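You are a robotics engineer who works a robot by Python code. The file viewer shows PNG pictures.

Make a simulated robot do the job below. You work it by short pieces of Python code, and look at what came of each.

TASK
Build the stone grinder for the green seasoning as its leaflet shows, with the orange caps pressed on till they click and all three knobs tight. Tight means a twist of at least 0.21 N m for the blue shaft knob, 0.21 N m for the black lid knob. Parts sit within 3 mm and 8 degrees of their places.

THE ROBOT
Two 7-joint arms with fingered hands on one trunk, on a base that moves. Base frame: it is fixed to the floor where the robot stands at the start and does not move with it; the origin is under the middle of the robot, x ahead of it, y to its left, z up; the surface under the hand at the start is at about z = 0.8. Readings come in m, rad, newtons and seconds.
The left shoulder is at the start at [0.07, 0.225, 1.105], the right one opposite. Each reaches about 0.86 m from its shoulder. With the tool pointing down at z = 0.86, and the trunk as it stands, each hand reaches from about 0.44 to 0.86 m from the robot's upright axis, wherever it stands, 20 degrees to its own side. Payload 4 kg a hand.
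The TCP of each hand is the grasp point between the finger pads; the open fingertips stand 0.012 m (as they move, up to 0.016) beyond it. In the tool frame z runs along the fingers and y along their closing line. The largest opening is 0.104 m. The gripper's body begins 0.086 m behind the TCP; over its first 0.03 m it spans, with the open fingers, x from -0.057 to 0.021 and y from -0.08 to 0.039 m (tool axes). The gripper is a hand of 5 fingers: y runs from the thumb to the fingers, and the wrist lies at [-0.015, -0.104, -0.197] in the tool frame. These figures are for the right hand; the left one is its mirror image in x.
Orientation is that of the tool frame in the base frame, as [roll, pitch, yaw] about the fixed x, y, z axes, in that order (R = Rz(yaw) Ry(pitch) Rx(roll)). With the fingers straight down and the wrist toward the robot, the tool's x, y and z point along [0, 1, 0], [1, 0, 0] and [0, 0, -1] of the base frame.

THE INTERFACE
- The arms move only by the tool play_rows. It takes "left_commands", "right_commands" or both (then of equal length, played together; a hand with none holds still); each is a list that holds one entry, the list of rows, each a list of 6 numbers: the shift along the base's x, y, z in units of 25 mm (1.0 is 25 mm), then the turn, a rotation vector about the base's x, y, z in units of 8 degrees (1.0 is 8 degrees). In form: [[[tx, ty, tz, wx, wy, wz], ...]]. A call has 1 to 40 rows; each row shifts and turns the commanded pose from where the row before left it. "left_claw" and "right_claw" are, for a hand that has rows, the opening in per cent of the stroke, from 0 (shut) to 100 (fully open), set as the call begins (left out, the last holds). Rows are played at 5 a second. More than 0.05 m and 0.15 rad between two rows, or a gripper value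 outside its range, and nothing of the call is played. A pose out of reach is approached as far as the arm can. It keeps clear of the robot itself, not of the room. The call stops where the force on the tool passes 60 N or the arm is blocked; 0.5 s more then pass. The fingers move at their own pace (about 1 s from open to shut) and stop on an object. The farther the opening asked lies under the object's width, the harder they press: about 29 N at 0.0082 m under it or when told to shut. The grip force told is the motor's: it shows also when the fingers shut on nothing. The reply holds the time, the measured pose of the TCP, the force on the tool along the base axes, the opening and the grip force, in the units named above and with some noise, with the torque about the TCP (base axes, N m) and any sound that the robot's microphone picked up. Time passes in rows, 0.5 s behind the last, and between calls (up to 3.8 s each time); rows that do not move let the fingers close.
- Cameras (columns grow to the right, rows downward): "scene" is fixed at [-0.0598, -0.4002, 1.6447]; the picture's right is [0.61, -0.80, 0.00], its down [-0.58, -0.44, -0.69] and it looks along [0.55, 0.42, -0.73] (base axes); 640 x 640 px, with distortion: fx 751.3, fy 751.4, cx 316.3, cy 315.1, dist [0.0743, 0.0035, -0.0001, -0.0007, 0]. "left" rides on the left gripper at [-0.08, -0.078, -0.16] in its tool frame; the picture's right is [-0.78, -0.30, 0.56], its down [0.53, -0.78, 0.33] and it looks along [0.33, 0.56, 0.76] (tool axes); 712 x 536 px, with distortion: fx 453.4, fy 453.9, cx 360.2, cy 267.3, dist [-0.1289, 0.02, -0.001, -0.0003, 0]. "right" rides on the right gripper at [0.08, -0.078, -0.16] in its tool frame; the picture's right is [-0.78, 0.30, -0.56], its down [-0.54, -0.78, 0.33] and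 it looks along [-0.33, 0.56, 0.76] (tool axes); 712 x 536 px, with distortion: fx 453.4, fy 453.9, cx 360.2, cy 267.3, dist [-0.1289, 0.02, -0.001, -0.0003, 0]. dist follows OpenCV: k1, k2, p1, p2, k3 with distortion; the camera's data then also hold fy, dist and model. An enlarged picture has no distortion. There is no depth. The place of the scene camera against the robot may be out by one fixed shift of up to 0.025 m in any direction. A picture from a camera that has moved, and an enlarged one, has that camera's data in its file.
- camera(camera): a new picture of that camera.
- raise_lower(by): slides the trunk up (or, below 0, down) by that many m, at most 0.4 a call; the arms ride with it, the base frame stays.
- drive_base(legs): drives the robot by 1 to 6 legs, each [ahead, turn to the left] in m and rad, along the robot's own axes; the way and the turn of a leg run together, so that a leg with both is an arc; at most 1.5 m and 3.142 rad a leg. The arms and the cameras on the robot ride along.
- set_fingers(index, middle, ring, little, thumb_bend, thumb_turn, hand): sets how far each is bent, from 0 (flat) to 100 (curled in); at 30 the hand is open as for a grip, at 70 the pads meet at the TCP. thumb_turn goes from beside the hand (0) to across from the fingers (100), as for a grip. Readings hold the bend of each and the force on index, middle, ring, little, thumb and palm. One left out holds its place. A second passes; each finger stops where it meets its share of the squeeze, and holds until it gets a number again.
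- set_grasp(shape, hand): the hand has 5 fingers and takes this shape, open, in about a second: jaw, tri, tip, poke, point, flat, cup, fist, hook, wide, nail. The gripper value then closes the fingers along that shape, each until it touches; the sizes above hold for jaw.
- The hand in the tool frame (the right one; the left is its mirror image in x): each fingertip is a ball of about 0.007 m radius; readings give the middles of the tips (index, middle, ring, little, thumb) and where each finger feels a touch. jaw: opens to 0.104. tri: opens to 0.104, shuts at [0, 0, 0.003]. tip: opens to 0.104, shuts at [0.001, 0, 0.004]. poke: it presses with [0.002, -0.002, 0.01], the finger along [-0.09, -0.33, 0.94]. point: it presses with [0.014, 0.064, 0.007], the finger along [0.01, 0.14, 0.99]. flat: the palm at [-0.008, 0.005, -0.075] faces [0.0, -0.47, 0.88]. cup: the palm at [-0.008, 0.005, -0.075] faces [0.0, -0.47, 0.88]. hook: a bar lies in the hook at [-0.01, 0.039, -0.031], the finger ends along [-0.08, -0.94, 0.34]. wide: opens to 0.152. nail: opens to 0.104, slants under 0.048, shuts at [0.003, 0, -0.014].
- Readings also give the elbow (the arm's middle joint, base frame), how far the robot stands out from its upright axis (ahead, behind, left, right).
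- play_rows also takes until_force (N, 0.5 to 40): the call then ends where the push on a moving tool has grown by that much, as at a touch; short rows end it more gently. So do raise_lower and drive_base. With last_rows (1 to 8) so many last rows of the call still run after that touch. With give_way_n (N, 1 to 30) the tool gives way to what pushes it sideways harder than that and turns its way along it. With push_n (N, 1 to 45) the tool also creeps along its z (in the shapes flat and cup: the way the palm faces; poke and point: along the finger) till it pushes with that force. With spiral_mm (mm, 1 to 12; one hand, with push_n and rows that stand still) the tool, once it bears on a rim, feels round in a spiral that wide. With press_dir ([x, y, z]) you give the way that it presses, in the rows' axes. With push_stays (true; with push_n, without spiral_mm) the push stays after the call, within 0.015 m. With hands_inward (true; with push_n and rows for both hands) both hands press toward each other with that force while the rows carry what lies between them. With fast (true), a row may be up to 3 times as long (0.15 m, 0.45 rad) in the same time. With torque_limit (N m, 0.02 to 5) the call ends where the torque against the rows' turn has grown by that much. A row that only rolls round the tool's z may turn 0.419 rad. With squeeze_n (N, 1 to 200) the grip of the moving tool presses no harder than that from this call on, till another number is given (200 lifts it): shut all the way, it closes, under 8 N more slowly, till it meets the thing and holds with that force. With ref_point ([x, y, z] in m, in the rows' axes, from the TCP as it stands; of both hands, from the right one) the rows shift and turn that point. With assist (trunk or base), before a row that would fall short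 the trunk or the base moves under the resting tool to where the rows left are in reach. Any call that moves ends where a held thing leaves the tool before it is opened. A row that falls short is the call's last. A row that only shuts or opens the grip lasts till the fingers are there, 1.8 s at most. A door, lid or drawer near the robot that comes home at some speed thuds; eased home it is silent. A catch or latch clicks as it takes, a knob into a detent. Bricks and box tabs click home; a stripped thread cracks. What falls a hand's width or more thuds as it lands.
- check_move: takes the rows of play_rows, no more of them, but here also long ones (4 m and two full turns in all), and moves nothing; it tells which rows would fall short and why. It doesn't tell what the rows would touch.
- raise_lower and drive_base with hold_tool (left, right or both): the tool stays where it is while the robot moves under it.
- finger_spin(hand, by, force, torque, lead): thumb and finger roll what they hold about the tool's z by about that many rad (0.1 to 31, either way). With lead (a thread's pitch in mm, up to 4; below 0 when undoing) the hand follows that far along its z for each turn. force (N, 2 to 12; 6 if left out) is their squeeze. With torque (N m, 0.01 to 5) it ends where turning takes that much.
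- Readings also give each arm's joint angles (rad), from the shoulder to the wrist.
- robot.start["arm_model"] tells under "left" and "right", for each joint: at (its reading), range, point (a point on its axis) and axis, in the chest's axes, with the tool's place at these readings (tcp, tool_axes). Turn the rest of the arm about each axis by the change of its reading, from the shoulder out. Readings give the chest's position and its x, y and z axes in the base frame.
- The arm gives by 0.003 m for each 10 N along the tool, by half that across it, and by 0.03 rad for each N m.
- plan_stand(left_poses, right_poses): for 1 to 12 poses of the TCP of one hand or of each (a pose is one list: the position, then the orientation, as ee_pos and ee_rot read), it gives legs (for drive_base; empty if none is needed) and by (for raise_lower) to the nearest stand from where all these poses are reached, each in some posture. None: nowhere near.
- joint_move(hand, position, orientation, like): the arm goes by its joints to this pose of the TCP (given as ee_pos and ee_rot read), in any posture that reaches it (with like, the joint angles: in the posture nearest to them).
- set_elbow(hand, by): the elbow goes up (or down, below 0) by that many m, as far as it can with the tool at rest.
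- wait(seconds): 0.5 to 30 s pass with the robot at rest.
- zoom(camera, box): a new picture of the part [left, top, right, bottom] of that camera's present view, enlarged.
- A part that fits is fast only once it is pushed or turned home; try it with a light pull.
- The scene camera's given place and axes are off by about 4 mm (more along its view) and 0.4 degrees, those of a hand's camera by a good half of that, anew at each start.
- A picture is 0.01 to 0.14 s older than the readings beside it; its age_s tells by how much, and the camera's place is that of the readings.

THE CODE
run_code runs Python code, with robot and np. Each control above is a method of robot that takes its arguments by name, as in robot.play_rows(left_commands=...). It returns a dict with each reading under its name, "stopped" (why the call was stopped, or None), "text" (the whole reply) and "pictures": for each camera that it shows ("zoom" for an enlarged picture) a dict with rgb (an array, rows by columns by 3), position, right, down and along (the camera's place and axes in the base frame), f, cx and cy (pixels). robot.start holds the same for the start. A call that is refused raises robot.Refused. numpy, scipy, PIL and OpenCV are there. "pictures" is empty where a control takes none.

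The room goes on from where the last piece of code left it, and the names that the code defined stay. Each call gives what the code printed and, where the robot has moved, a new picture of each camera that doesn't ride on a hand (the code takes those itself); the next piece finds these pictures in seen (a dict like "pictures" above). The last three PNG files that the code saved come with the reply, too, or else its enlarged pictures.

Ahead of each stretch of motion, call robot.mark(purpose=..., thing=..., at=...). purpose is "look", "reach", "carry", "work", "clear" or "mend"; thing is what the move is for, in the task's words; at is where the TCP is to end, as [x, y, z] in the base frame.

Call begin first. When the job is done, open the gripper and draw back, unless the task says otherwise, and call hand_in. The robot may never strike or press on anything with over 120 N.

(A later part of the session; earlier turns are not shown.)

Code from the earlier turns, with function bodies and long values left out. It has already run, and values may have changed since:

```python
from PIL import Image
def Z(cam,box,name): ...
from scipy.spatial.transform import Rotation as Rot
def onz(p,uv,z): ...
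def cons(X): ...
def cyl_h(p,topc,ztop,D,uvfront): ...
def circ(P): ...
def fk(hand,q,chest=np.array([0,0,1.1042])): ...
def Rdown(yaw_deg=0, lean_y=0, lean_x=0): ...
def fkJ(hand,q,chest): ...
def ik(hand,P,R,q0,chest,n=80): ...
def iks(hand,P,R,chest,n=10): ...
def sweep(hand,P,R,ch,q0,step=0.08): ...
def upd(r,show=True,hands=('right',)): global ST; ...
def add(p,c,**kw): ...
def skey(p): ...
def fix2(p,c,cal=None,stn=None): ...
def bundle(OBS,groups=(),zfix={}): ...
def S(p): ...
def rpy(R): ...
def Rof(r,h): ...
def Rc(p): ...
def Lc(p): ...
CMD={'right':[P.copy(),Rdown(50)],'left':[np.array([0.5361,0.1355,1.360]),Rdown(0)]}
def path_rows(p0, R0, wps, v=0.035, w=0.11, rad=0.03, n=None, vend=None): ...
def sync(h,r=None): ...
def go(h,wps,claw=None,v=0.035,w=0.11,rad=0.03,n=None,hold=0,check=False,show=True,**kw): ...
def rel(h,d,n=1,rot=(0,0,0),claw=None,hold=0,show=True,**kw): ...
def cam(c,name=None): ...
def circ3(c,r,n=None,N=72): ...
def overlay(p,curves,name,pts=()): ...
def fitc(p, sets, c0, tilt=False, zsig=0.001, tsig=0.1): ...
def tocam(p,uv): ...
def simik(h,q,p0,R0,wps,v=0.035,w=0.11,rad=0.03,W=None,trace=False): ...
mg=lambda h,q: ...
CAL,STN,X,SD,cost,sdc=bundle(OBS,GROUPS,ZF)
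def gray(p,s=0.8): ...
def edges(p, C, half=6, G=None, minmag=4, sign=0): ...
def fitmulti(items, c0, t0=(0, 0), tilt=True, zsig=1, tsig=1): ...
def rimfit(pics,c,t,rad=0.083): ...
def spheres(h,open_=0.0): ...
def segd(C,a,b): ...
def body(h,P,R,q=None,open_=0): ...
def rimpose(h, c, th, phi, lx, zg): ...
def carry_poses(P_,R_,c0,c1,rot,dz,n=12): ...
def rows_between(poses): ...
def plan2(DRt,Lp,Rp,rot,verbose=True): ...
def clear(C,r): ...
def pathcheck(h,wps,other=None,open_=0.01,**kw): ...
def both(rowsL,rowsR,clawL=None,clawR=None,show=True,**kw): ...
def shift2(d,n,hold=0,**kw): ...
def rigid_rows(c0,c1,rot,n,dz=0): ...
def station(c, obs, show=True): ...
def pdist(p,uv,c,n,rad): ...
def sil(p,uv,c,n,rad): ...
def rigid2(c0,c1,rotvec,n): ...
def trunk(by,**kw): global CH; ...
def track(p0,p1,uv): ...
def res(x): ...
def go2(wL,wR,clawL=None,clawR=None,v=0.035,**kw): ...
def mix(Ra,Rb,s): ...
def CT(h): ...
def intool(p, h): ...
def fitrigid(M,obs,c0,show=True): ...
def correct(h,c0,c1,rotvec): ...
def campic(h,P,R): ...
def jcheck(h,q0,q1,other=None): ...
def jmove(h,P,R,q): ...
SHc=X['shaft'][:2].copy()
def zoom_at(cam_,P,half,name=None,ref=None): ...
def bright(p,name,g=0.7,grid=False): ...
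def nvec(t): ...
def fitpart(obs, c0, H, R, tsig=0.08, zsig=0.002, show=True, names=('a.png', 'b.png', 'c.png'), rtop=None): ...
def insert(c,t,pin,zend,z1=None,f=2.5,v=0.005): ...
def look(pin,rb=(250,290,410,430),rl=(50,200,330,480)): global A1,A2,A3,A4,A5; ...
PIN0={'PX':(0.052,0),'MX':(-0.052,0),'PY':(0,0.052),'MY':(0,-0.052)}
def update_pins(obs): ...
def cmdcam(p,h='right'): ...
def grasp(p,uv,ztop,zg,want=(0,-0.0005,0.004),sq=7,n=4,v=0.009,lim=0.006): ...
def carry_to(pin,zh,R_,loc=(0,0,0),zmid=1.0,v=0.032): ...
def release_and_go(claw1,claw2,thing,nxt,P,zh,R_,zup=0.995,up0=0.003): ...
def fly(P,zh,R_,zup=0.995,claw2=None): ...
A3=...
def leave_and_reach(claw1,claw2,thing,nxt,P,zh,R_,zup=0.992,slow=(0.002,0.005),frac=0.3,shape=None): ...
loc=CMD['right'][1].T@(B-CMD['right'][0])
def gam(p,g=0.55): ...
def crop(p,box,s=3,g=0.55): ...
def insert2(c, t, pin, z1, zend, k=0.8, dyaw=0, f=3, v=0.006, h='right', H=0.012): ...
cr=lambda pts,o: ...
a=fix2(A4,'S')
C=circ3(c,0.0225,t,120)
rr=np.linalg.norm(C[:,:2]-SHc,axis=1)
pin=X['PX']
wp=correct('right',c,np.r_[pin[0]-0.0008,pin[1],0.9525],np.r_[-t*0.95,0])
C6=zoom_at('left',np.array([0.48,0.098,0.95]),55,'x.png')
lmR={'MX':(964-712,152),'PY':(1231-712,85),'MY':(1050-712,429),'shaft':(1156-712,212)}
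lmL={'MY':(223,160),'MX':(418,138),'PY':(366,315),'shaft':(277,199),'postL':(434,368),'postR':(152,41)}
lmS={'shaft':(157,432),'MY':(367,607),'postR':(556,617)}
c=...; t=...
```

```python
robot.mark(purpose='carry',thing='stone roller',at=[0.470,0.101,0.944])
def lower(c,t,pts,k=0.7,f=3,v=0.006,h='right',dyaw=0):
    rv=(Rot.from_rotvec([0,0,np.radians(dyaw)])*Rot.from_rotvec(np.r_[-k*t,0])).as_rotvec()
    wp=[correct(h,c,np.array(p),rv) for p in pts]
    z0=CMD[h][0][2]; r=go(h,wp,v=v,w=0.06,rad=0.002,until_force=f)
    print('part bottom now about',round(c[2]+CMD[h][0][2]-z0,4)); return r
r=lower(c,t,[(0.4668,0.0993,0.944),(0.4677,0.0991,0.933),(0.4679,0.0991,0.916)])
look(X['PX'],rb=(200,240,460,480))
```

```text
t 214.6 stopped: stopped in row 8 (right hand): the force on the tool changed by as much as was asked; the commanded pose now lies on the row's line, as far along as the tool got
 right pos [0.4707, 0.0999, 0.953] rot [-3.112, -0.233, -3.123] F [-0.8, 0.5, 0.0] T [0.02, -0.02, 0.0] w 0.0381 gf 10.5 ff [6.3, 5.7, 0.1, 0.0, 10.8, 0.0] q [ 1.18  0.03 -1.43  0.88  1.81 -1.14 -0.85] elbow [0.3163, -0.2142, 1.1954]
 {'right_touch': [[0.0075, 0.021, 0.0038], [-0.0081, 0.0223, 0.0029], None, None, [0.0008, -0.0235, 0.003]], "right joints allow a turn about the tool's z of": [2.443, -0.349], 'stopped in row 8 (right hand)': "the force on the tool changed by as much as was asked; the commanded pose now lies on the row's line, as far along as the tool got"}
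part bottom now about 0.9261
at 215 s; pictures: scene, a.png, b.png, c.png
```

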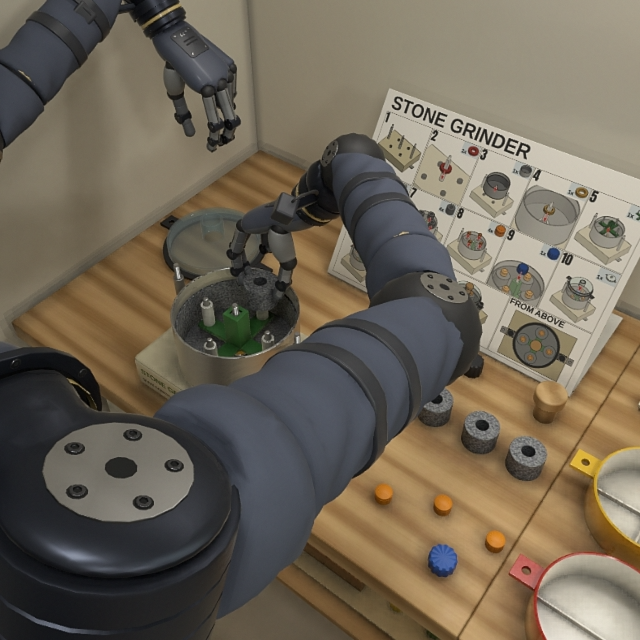

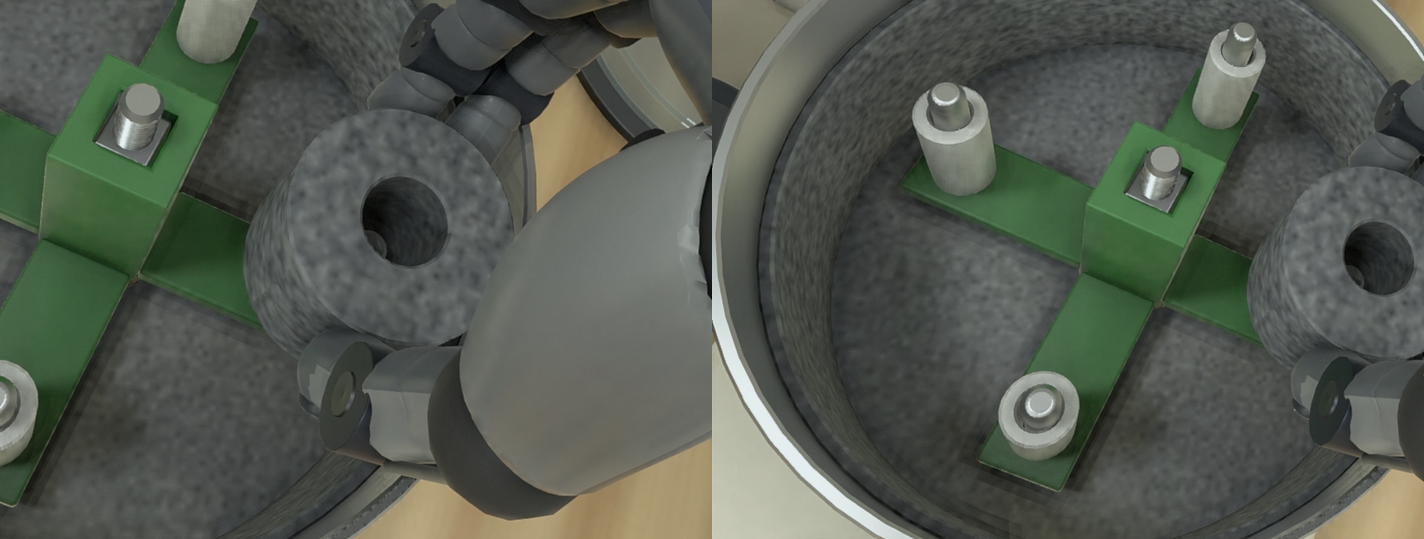

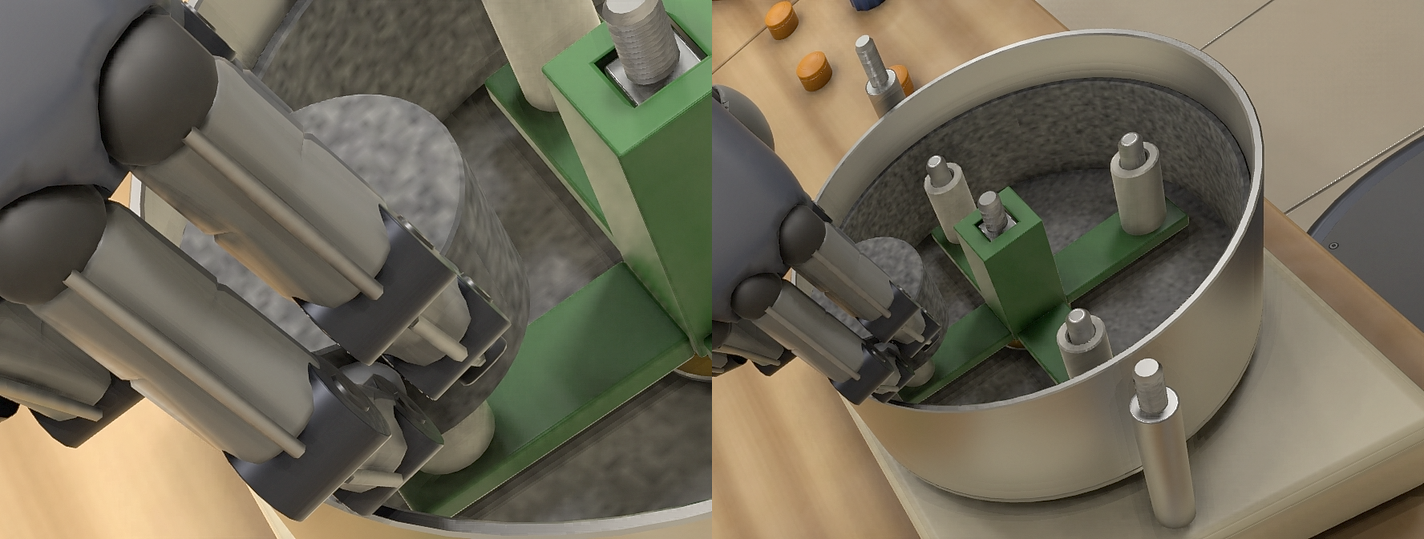

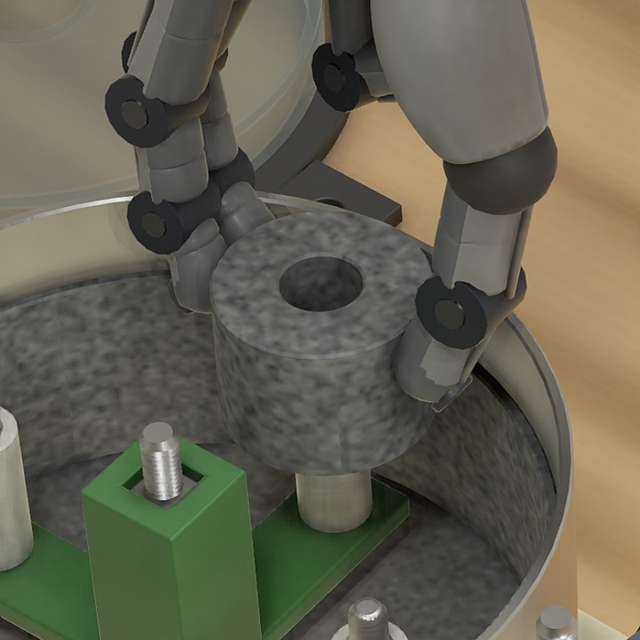

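```python
lmR={'MX':(946-712,92),'PY':(1243-712,31),'MY':(1041-712,402),'shaft':(1164-712,160)}
c,t=fitpart([(A1,'R',{'lm':{'shaft':(141,100)},'topc':(404,221),'bot':(0.0225,[(245,262),(251,300),(275,345)])}),(A2,'R',{'lm':lmR}),(A5,'L',{'lm':lmL}),
 (A4,'S',{'lm':lmS,'topc':(321,283),'top':(0.0222,[(209,292),(325,211),(420,243),(320,357)]),'bot':(0.0225,[(240,447),(290,470),(340,473),(390,458),(420,430)])}),
 (A3,'L',{'top':(0.0222,[(360,94),(440,120),(464,175)]),'bot':(0.0225,[(527,300),(515,360),(470,415)])})],np.r_[X['PX'][:2],0.926],0.035,0.0225,tsig=0.3)
print(X['PX'])
```

```text
bottom [0.4688 0.0987 0.9248] tilt [-0.5 -0.5] sd [0.22 0.36 0.31] [0.7 0.4]
  R lm [1, 1] | R topc [-1, -1] | R bot [1, 0, 3] | R lm [-1, 1, 0, 1, -2, 0, 0, 0] | L lm [0, 1, 0, 1, 0, 0, -1, -1, 1, 0, -1, 1] | S lm [1, 1, 0, 0, 0, -1] | S topc [-1, -2] | S top [3, -4, 4, 1] | S bot [1, -3, -4, -4, -6] | L top [-1, 0, 1] | L bot [-1, 0, -1]
[0.4684 0.0993 0.9394]
at 215 s; pictures: none, as the robot has not moved
```

```python
r=leave_and_reach(48,62,'stone roller','stone roller',X['st2'],0.862,Rdown(55),slow=(0,0.002,0.005))
H1=Z('right',[200,240,460,480],'x.png'); A5=Z('left',[470,10,712,260],'x.png')
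Image.fromarray(np.hstack([gam(H1,0.65),gam(A5,0.75)])).save('a.png'); zoom_at('scene',np.r_[SHc,0.93],75,'b.png')
```

```text
({'wall': 0.311, 'pL': 0.099, 'pR': 0.055, 'sh': 0.052, 'margin': 0.44, 'err': -0.0004}, array([ 1.02,  0.64, -1.48,  1.26,  1.52, -0.61, -0.49]), array([ 0.247, -0.405,  1.175]), 14)
t 217.3 stopped: None
 right pos [0.4805, 0.0558, 0.9925] rot [-3.105, -0.171, 3.005] F [-0.5, 0.0, 0.0] T [0.0, 0.02, -0.03] w 0.0504 gf 0.0 ff [0.0, 0.0, 0.0, 0.1, 0.0, 0.1] q [ 1.25  0.25 -1.45  1.2   1.74 -1.05 -0.57] elbow [0.3213, -0.2866, 1.2184]
 {"right joints allow a turn about the tool's z of": [2.793, -0.873]}
t 219.8 stopped: None
 right pos [0.5319, -0.1466, 0.8606] rot [-3.14, 0.0, 2.532] F [-0.7, 0.4, -0.1] T [0.0, 0.02, -0.01] w 0.0635 gf 0.0 ff [0.0, 0.1, 0.0, 0.0, 0.0, 0.0] q [ 1.01  0.63 -1.48  1.25  1.52 -0.61 -0.5 ] elbow [0.2468, -0.4047, 1.1751]
 {"right joints allow a turn about the tool's z of": [0.0, -1.047]}
at 220 s; pictures: scene, x.png, a.png, b.png
```

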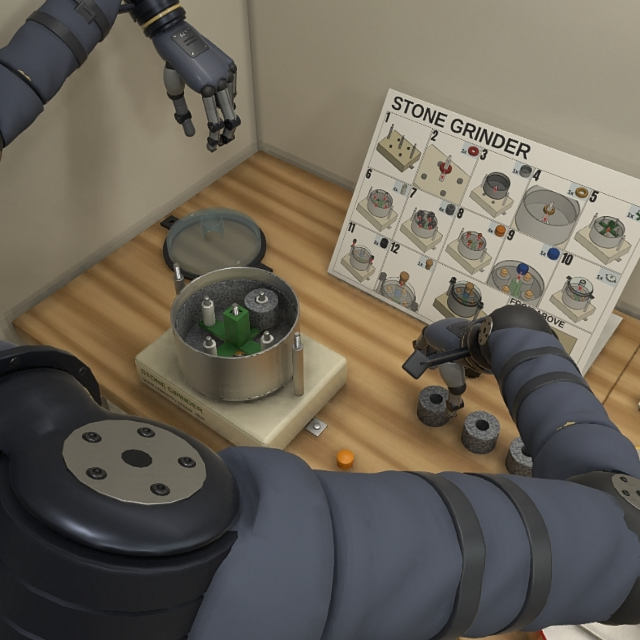

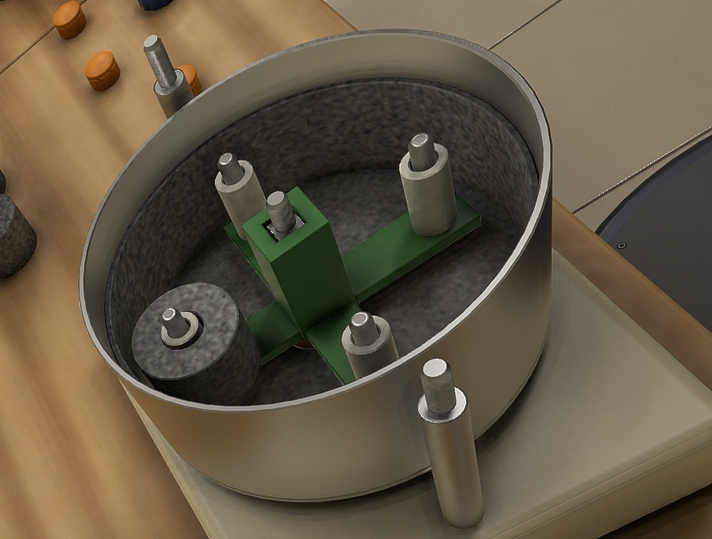

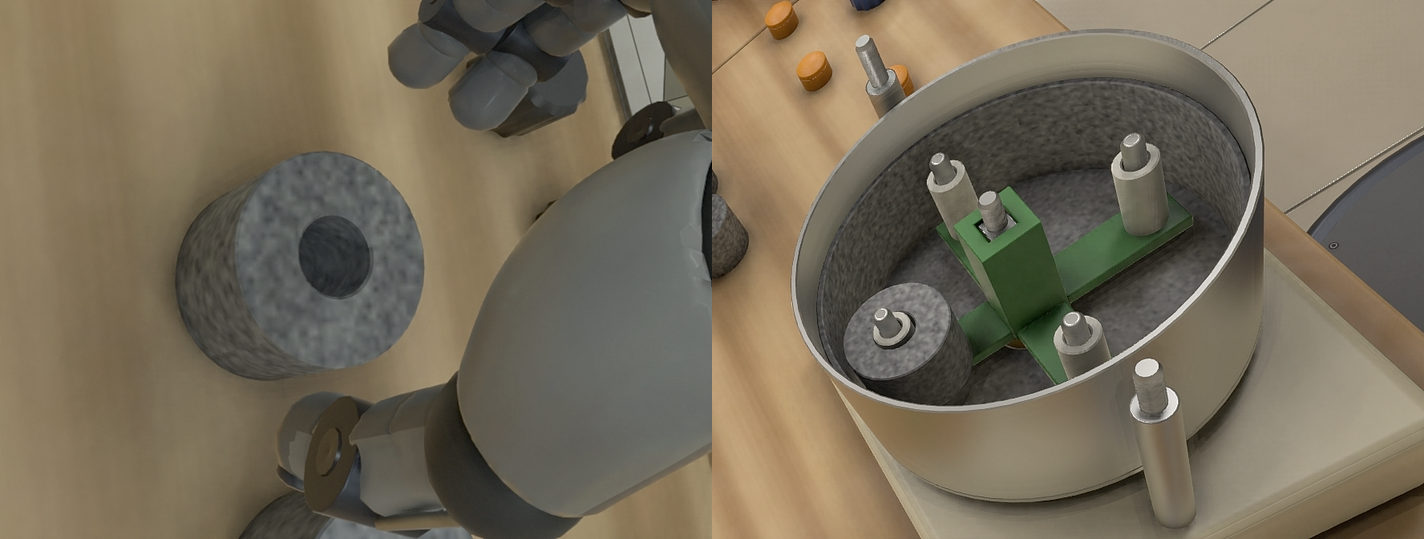

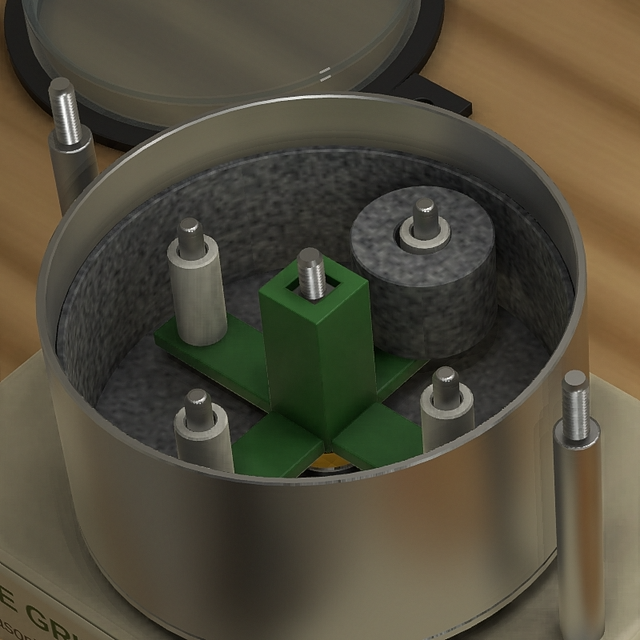

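```python
lmL={'MY':(226,157),'MX':(420,139),'PY':(361,319),'PX':(169,314),'shaft':(277,199),'postL':(434,368),'postR':(152,41)}
update_pins([(A5,'L',lmL)]); print({k:X[k] for k in PIN0})
r=grasp(H1,(335,257),0.835,0.832,want=(0,0,0.004),sq=11,n=4)
assert 0.034<r['right_gripper_width']<0.044 if 'right_gripper_width' in r else True
G1=Z('right',[200,240,460,480],'a.png'); print([k for k in r if k.startswith('right')])
```

```text
cross turn 0.3 deg shift [0.0002 0.    ] res [-0.2  1.4  0.6  1.6  0.2 -2.1 -0.2 -2.3 -1.  -0.8  1.   0.2 -0.7  0.8]
{'PX': array([0.4685, 0.0975, 0.9394]), 'MX': array([0.3645, 0.0969, 0.9394]), 'PY': array([0.4162, 0.1492, 0.9394]), 'MY': array([0.4168, 0.0452, 0.9394])}
thing at [ 0.5324 -0.1476  0.835 ] shift [-0. -0.]
t 223.5 stopped: None
 right pos [0.5326, -0.1477, 0.8323] rot [-3.14, 0.002, 2.532] F [-0.9, -0.4, 0.0] T [0.0, 0.0, 0.01] w 0.0385 gf 10.7 ff [5.4, 4.7, 0.0, 0.0, 9.6, 0.1] q [ 0.96  0.59 -1.46  1.16  1.55 -0.58 -0.59] elbow [0.2472, -0.3923, 1.1599]
 {'right_mean force': [0.13, 0.01, 0.05], 'right_touch': [[0.0071, 0.0212, 0.0042], [-0.0072, 0.0194, 0.0037], None, None, [0.0009, -0.023, 0.0038]], "right joints allow a turn about the tool's z of": [0.0, -0.873]}
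[[0.0097, 0.0258, 0.0039], [-0.0082, 0.025, 0.0037], [-0.0246, -0.0063, -0.0623], [-0.0356, -0.0079, -0.0673], [0.0004, -0.029, 0.0034]]
['right_ee_pos', 'right_ee_rot', 'right_force', 'right_mean force', 'right_ft_torque', 'right_grip_width', 'right_gripper_force', 'right_shape', 'right_bend', 'right_finger forces', 'right_fingertips', 'right_touch', 'right_joint angles', 'right_elbow', "right joints allow a turn about the tool's z of"]
at 224 s; pictures: scene, a.png
```

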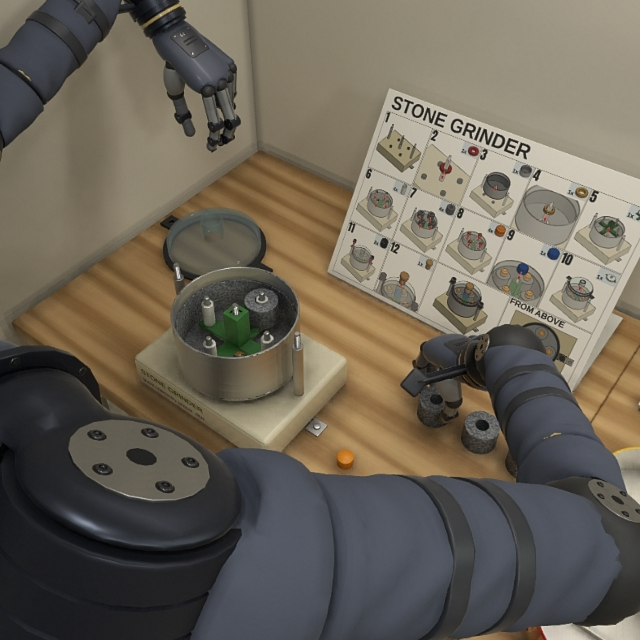

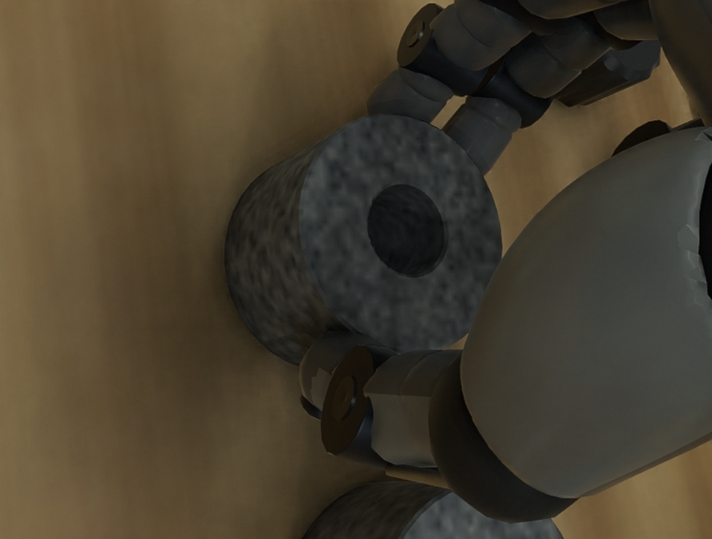

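```python
def carry_stone(pin,yaw,uv,zb=0.955,zmid=1.016,v=0.034):
    global loc
    B=onz(cmdcam(G1),uv,0.835); loc=CMD['right'][1].T@(B-CMD['right'][0]); print(B,loc)
    p0,R0=CMD['right'];R_=Rdown(yaw); hang=p0[2]-0.8; inward=(SHc-pin[:2])/0.052
    tgt=np.r_[pin[:2]+0.0008*inward-(R_@(loc*[1,1,0]))[:2],zb+hang]; u=(tgt-p0)*[1,1,0];u/=np.linalg.norm(u)
    robot.mark(purpose='carry',thing='stone roller',at=np.r_[tgt[:2],0.945].round(3).tolist())
    D=np.linalg.norm((tgt-p0)[:2])
    w=[(np.r_[p0[:2],p0[2]+0.06],None),(np.r_[(p0+max(0.02,D-0.21)*u)[:2],zmid-0.004],mix(R0,R_,0.5)),(np.r_[(tgt-0.008*u)[:2],zmid+0.002],R_),(tgt,R_)]
    pc=pathcheck('right',w,open_=0.03,v=v);print(pc)
    assert pc[0]['margin']>0.03 and pc[0]['err']>-0.002 and pc[0]['pR']>0.008
    return go('right',w,v=v,rad=0.03,hold=1)
def look2(pin,rb=(200,240,460,480),rl=(50,200,330,480),g=0.68):
    global A1,A2,A3,A4,A5
    cam('right');A1=Z('right',list(rb),'x1.png');A2=Z('right',list(rl),'x2.png')
    A3=zoom_at('left',np.array(pin)+[0,0,0.01],70);A4=zoom_at('scene',np.array(pin)+[0,0,0.01],50);A5=Z('left',[470,10,712,260],'x5.png')
    Image.fromarray(np.hstack([gam(A1,g),gam(A2,g)])).save('a.png');Image.fromarray(np.hstack([gam(A3,g),gam(A5,g)])).save('b.png');Image.fromarray(gam(A4,g)).save('c.png')
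r=carry_stone(X['MX'],84,(406,230)); look2(X['MX'],rl=(330,130,610,410))
```

```text
[ 0.531  -0.1476  0.835 ] [ 0.0011 -0.0008 -0.003 ]
({'wall': 0.316, 'pL': 0.105, 'pR': 0.033, 'sh': 0.056, 'margin': 0.73, 'err': -0.0002}, array([ 1.21,  0.33, -1.57,  1.75,  1.25, -0.88, -0.05]), array([ 0.309, -0.312,  1.206]), 16)
t 227.2 stopped: None
 right pos [0.3652, 0.096, 0.9846] rot [-3.141, -0.001, 3.039] F [-0.5, 0.0, -1.4] T [-0.02, 0.01, 0.0] w 0.0382 gf 10.9 ff [5.2, 4.6, 0.0, 0.0, 9.3, 0.1] q [ 1.22  0.33 -1.58  1.75  1.25 -0.87 -0.04] elbow [0.3078, -0.3094, 1.2074]
 {'right_touch': [[0.0073, 0.0206, 0.004], [-0.0064, 0.0209, 0.0038], None, None, [0.0024, -0.0234, 0.0026]], "right joints allow a turn about the tool's z of": [2.967, -2.793]}
at 227 s; pictures: scene, a.png, b.png, c.png
```

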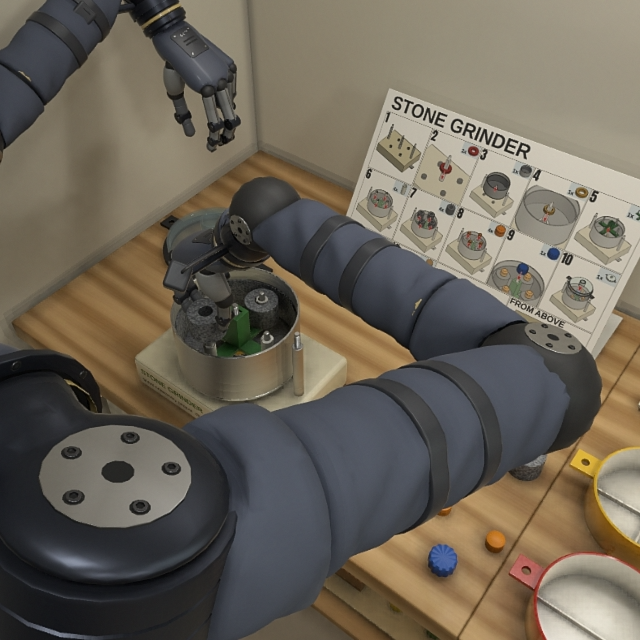

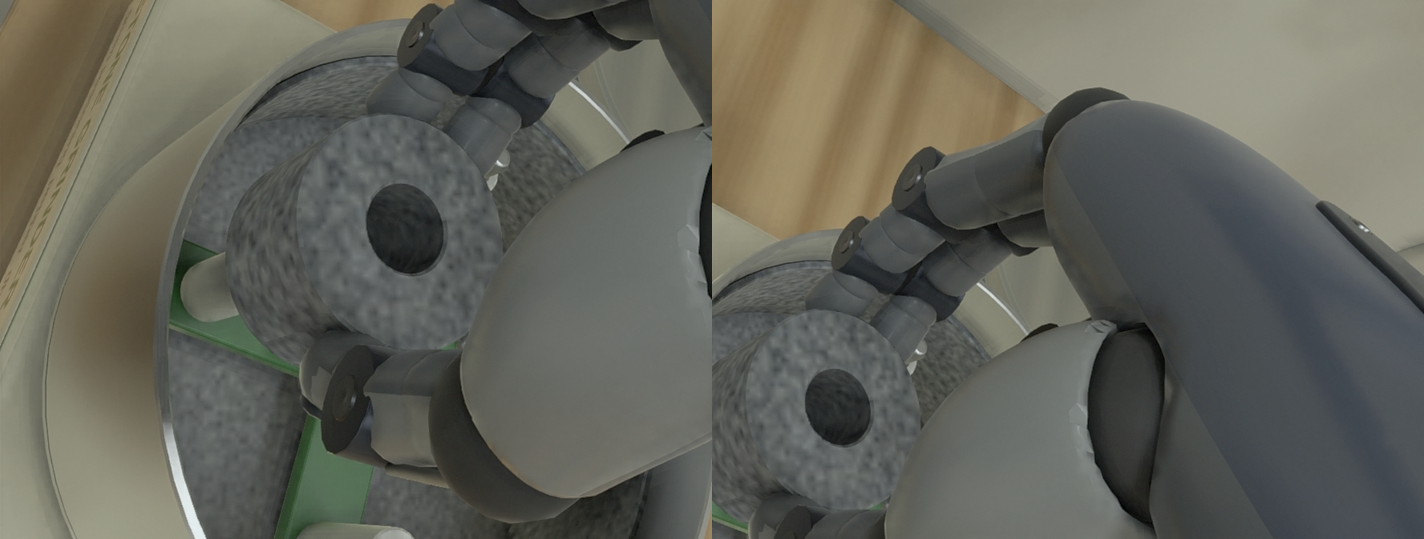

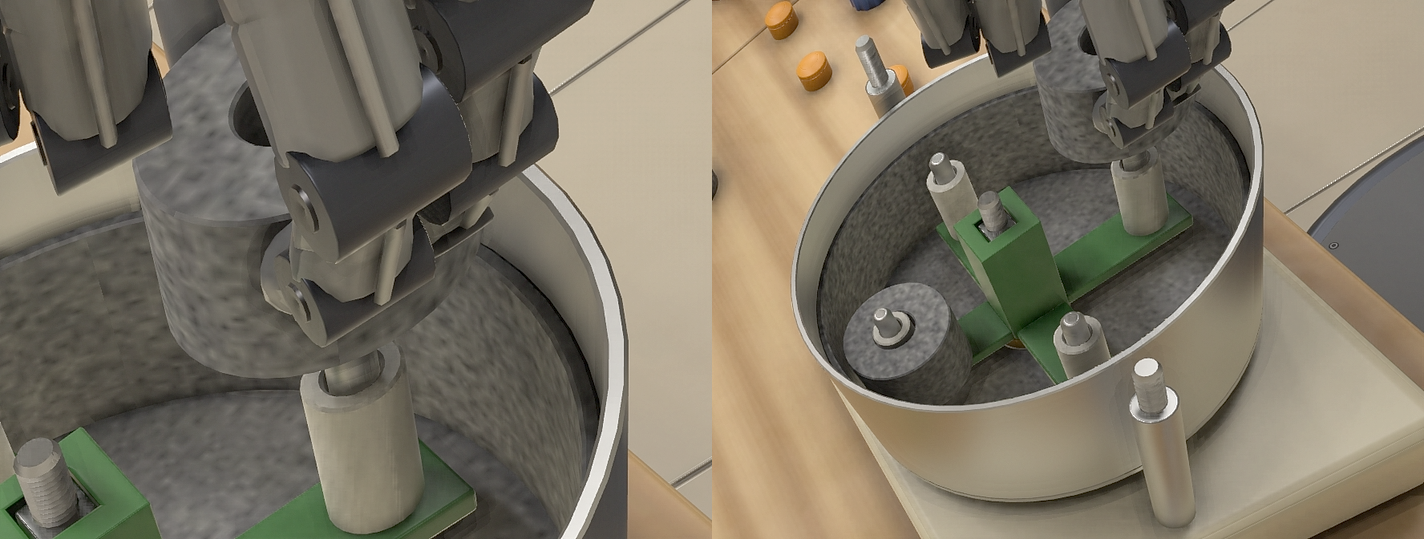

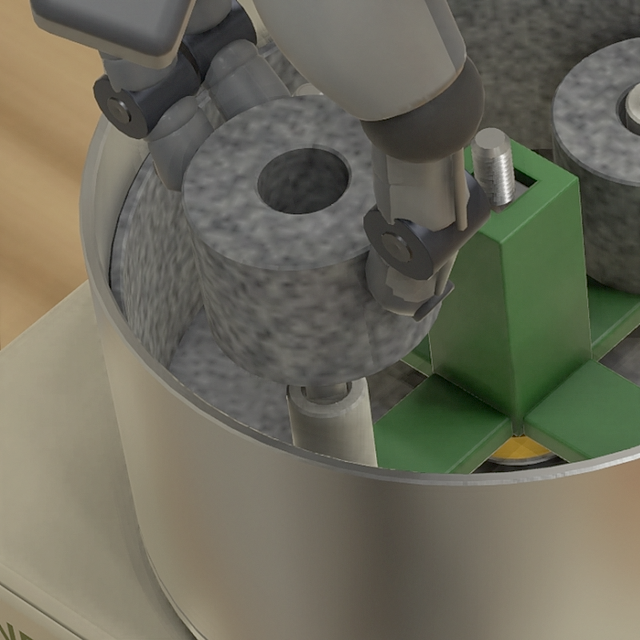

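```python
lmL={'MY':(226,157),'PY':(361,319),'PX':(169,314),'shaft':(277,199),'postL':(434,368),'postR':(152,41)}
c,t=fitpart([(A1,'R',{'topc':(405,228),'bot':(0.0225,[(226,255),(232,215),(240,310),(275,352)]),'cyl':('MX',0.008,[(200,263),(222,253),(215,321),(235,315)])}),(A5,'L',{'lm':lmL}),
 (A4,'S',{'lm':{'shaft':(490,138)},'topc':(304,180),'top':(0.0222,[(183,187),(300,268)]),'bot':(0.0225,[(228,355),(280,381),(330,383),(385,368),(425,335)]),'cyl':('MX',0.008,[(289,410),(294,445),(369,410),(375,455)])}),
 (A3,'L',{'lm':{'shaft':(38,452)},'top':(0.0222,[(135,175),(160,210),(220,221)]),'bot':(0.0225,[(175,335),(215,368),(265,377),(330,365),(400,332),(455,280)]),'cyl':('MX',0.008,[(304,410),(323,500),(408,390),(421,470)])})],np.r_[X['MX'][:2],0.955],0.035,0.0225,tsig=0.2)
print(X['MX'],onz(fix2(A4,'S'),(327,393),0.929),onz(fix2(A3,'L'),(350,374),0.929))
```

```text
bottom [0.366  0.0953 0.9558] tilt [-0.7  0.2] sd [0.19 0.3  0.21] [0.7 0.4]
  R topc [2, -1] | R bot [-1, 1, -2, 0] | R cyl [0, 0, -1, 0] | L lm [-1, 1, 0, -3, 0, -2, -1, -1, 0, -1, -1, 1] | S lm [0, 0] | S topc [1, -7] | S top [4, 11] | S bot [1, -1, -1, 0, -1] | S cyl [2, 2, -4, -5] | L lm [-2, 1] | L top [0, 5, 2] | L bot [1, -1, 0, -2, -1, -1] | L cyl [0, -1, -1, 1]
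[0.3645 0.0969 0.9394] [0.3641 0.097  0.929 ] [0.3652 0.0977 0.929 ]
at 227 s; pictures: none, as the robot has not moved
```

```python
r=lower(c,t,[(0.3654,0.0968,0.946),(0.3648,0.0970,0.933),(0.3647,0.0970,0.908)])
look2(X['MX'])
```

```text
t 229.4 stopped: stopped in row 8 (right hand): the force on the tool changed by as much as was asked; the commanded pose now lies on the row's line, as far along as the tool got
 right pos [0.3644, 0.0986, 0.9581] rot [3.138, 0.005, 3.036] F [0.8, 0.4, 0.4] T [-0.02, 0.01, -0.02] w 0.0383 gf 11.1 ff [5.4, 4.7, 0.1, 0.1, 9.7, 0.0] q [ 1.17  0.32 -1.6   1.71  1.2  -0.83 -0.06] elbow [0.3023, -0.3087, 1.1948]
 {'right_touch': [[0.0073, 0.0204, 0.004], [-0.0074, 0.0211, 0.0044], None, None, [0.0026, -0.0232, 0.003]], "right joints allow a turn about the tool's z of": [2.967, -2.443], 'stopped in row 8 (right hand)': "the force on the tool changed by as much as was asked; the commanded pose now lies on the row's line, as far along as the tool got"}
part bottom now about 0.9269
at 229 s; pictures: scene, a.png, b.png, c.png
```

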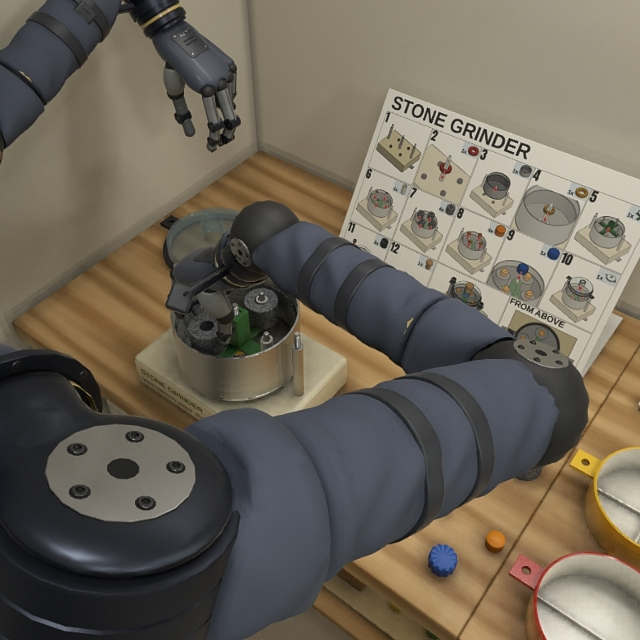

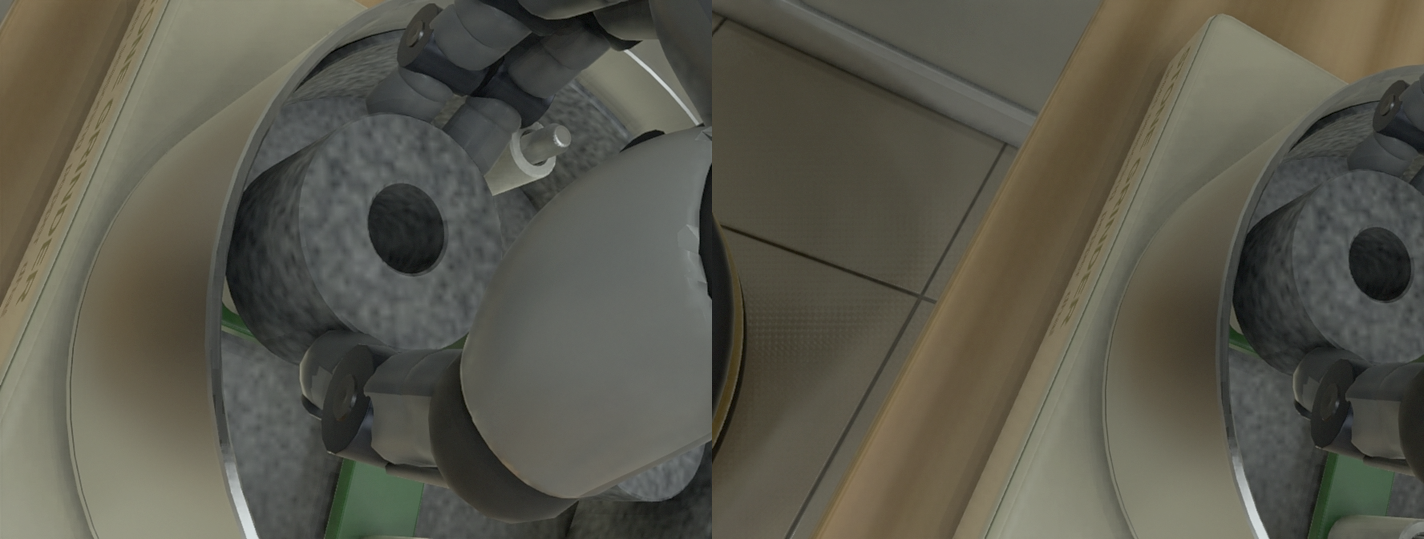

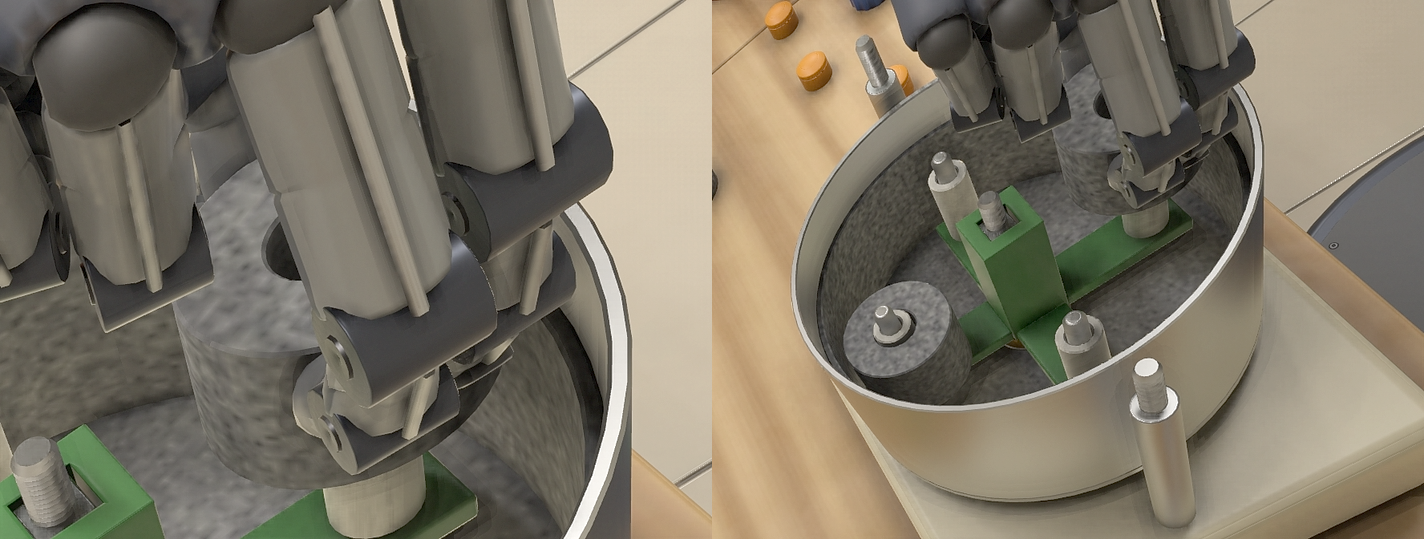

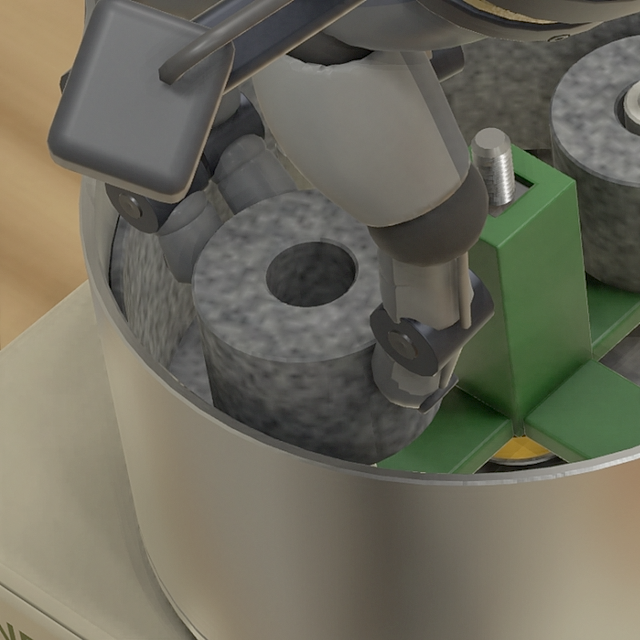

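```python
lmL={'MY':(228,157),'PY':(362,318),'PX':(169,312),'shaft':(277,199),'postL':(434,368),'postR':(152,41)}
update_pins([(A5,'L',lmL)])
c,t=fitpart([(A1,'R',{'lm':{'PY':(561,135)},'topc':(406,228),'bot':(0.0225,[(226,262),(240,310),(275,352)])}),(A5,'L',{'lm':lmL}),
 (A4,'S',{'lm':{'shaft':(490,138)},'topc':(312,274),'top':(0.0222,[(191,283),(305,362),(230,345)]),'side':[(200,340),(212,400)]}),
 (A3,'L',{'lm':{'shaft':(36,451)},'top':(0.0222,[(175,305),(195,338),(260,351)]),'bot':(0.0225,[(208,448),(250,480),(300,487),(350,478),(440,440)]),'cyl':('MX',0.008,[(324,495),(328,515),(422,465),(425,500)])})],np.r_[X['MX'][:2],0.928],0.035,0.0225,tsig=0.2)
print(X['MX'])
a=fix2(A3,'L'); overlay(a,[circ3(c,0.0225,t,120),circ3(c+nvec(t)*0.035,0.0225,t,120),circ3(np.r_[X['MX'][:2],0.8927],0.008,(0,0),60)],'a.png')
a=fix2(A4,'S'); overlay(a,[circ3(c,0.0225,t,120),circ3(c+nvec(t)*0.035,0.0225,t,120),circ3(c+nvec(t)*0.035,0.00875,t,60)],'b.png')
```

```text
cross turn -0.1 deg shift [-0.0001  0.0002] res [-0.3  0.6 -0.6 -0.2  0.6 -0.6 -0.6 -0.7  1.3  0.1 -0.2  0.9]
bottom [0.3653 0.0969 0.9271] tilt [-0.6 -0.1] sd [0.32 0.47 0.3 ] [0.8 0.5]
  R lm [0, 1] | R topc [2, -1] | R bot [-1, -2, 0] | L lm [-1, 0, -1, -1, 0, -1, -2, -1, 0, -1, -1, 1] | S lm [0, 0] | S topc [0, 1] | S top [6, 2, 3] | S side [5, 4] | L lm [-4, 1] | L top [2, 8, 1] | L bot [4, 0, -3, -6, -1] | L cyl [-1, -1, 0, -1]
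[0.3642 0.0975 0.9394]
at 229 s; pictures: a.png, b.png
```

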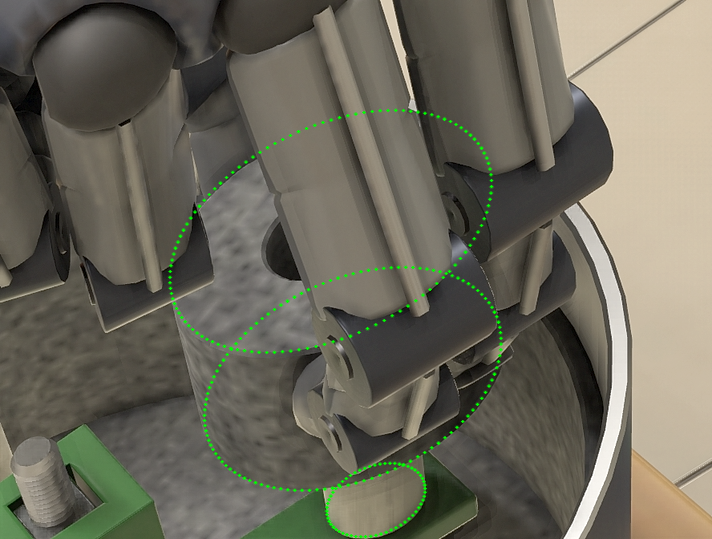

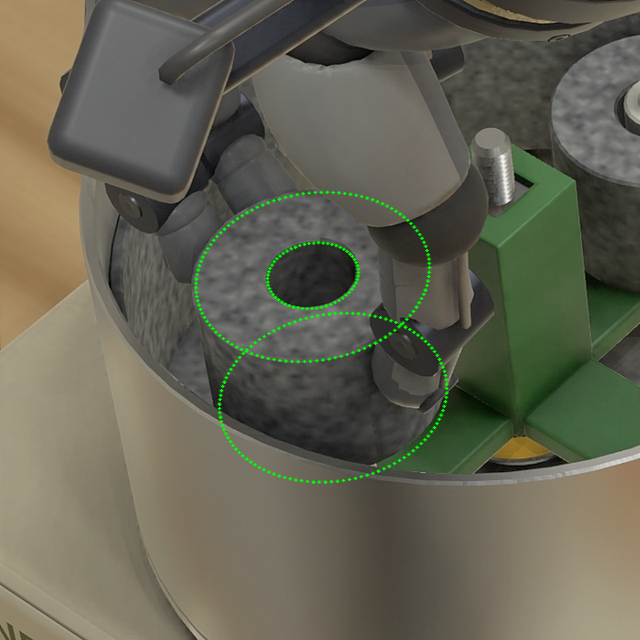

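```python
s1=zoom_at('scene',np.r_[0.365,0.097,0.955],28,'x.png'); l1=zoom_at('left',np.r_[0.368,0.10,0.925],40,'x.png'); r1=Z('right',[270,270,400,400],'x.png')
Image.fromarray(gam(s1,0.6)).save('a.png');Image.fromarray(gam(l1,0.55)).save('b.png');Image.fromarray(gam(r1,0.5)).save('c.png')
print(robot.wait(seconds=0.5)['text'] if False else '')
```

```text
at 229 s; pictures: a.png, b.png, c.png
```

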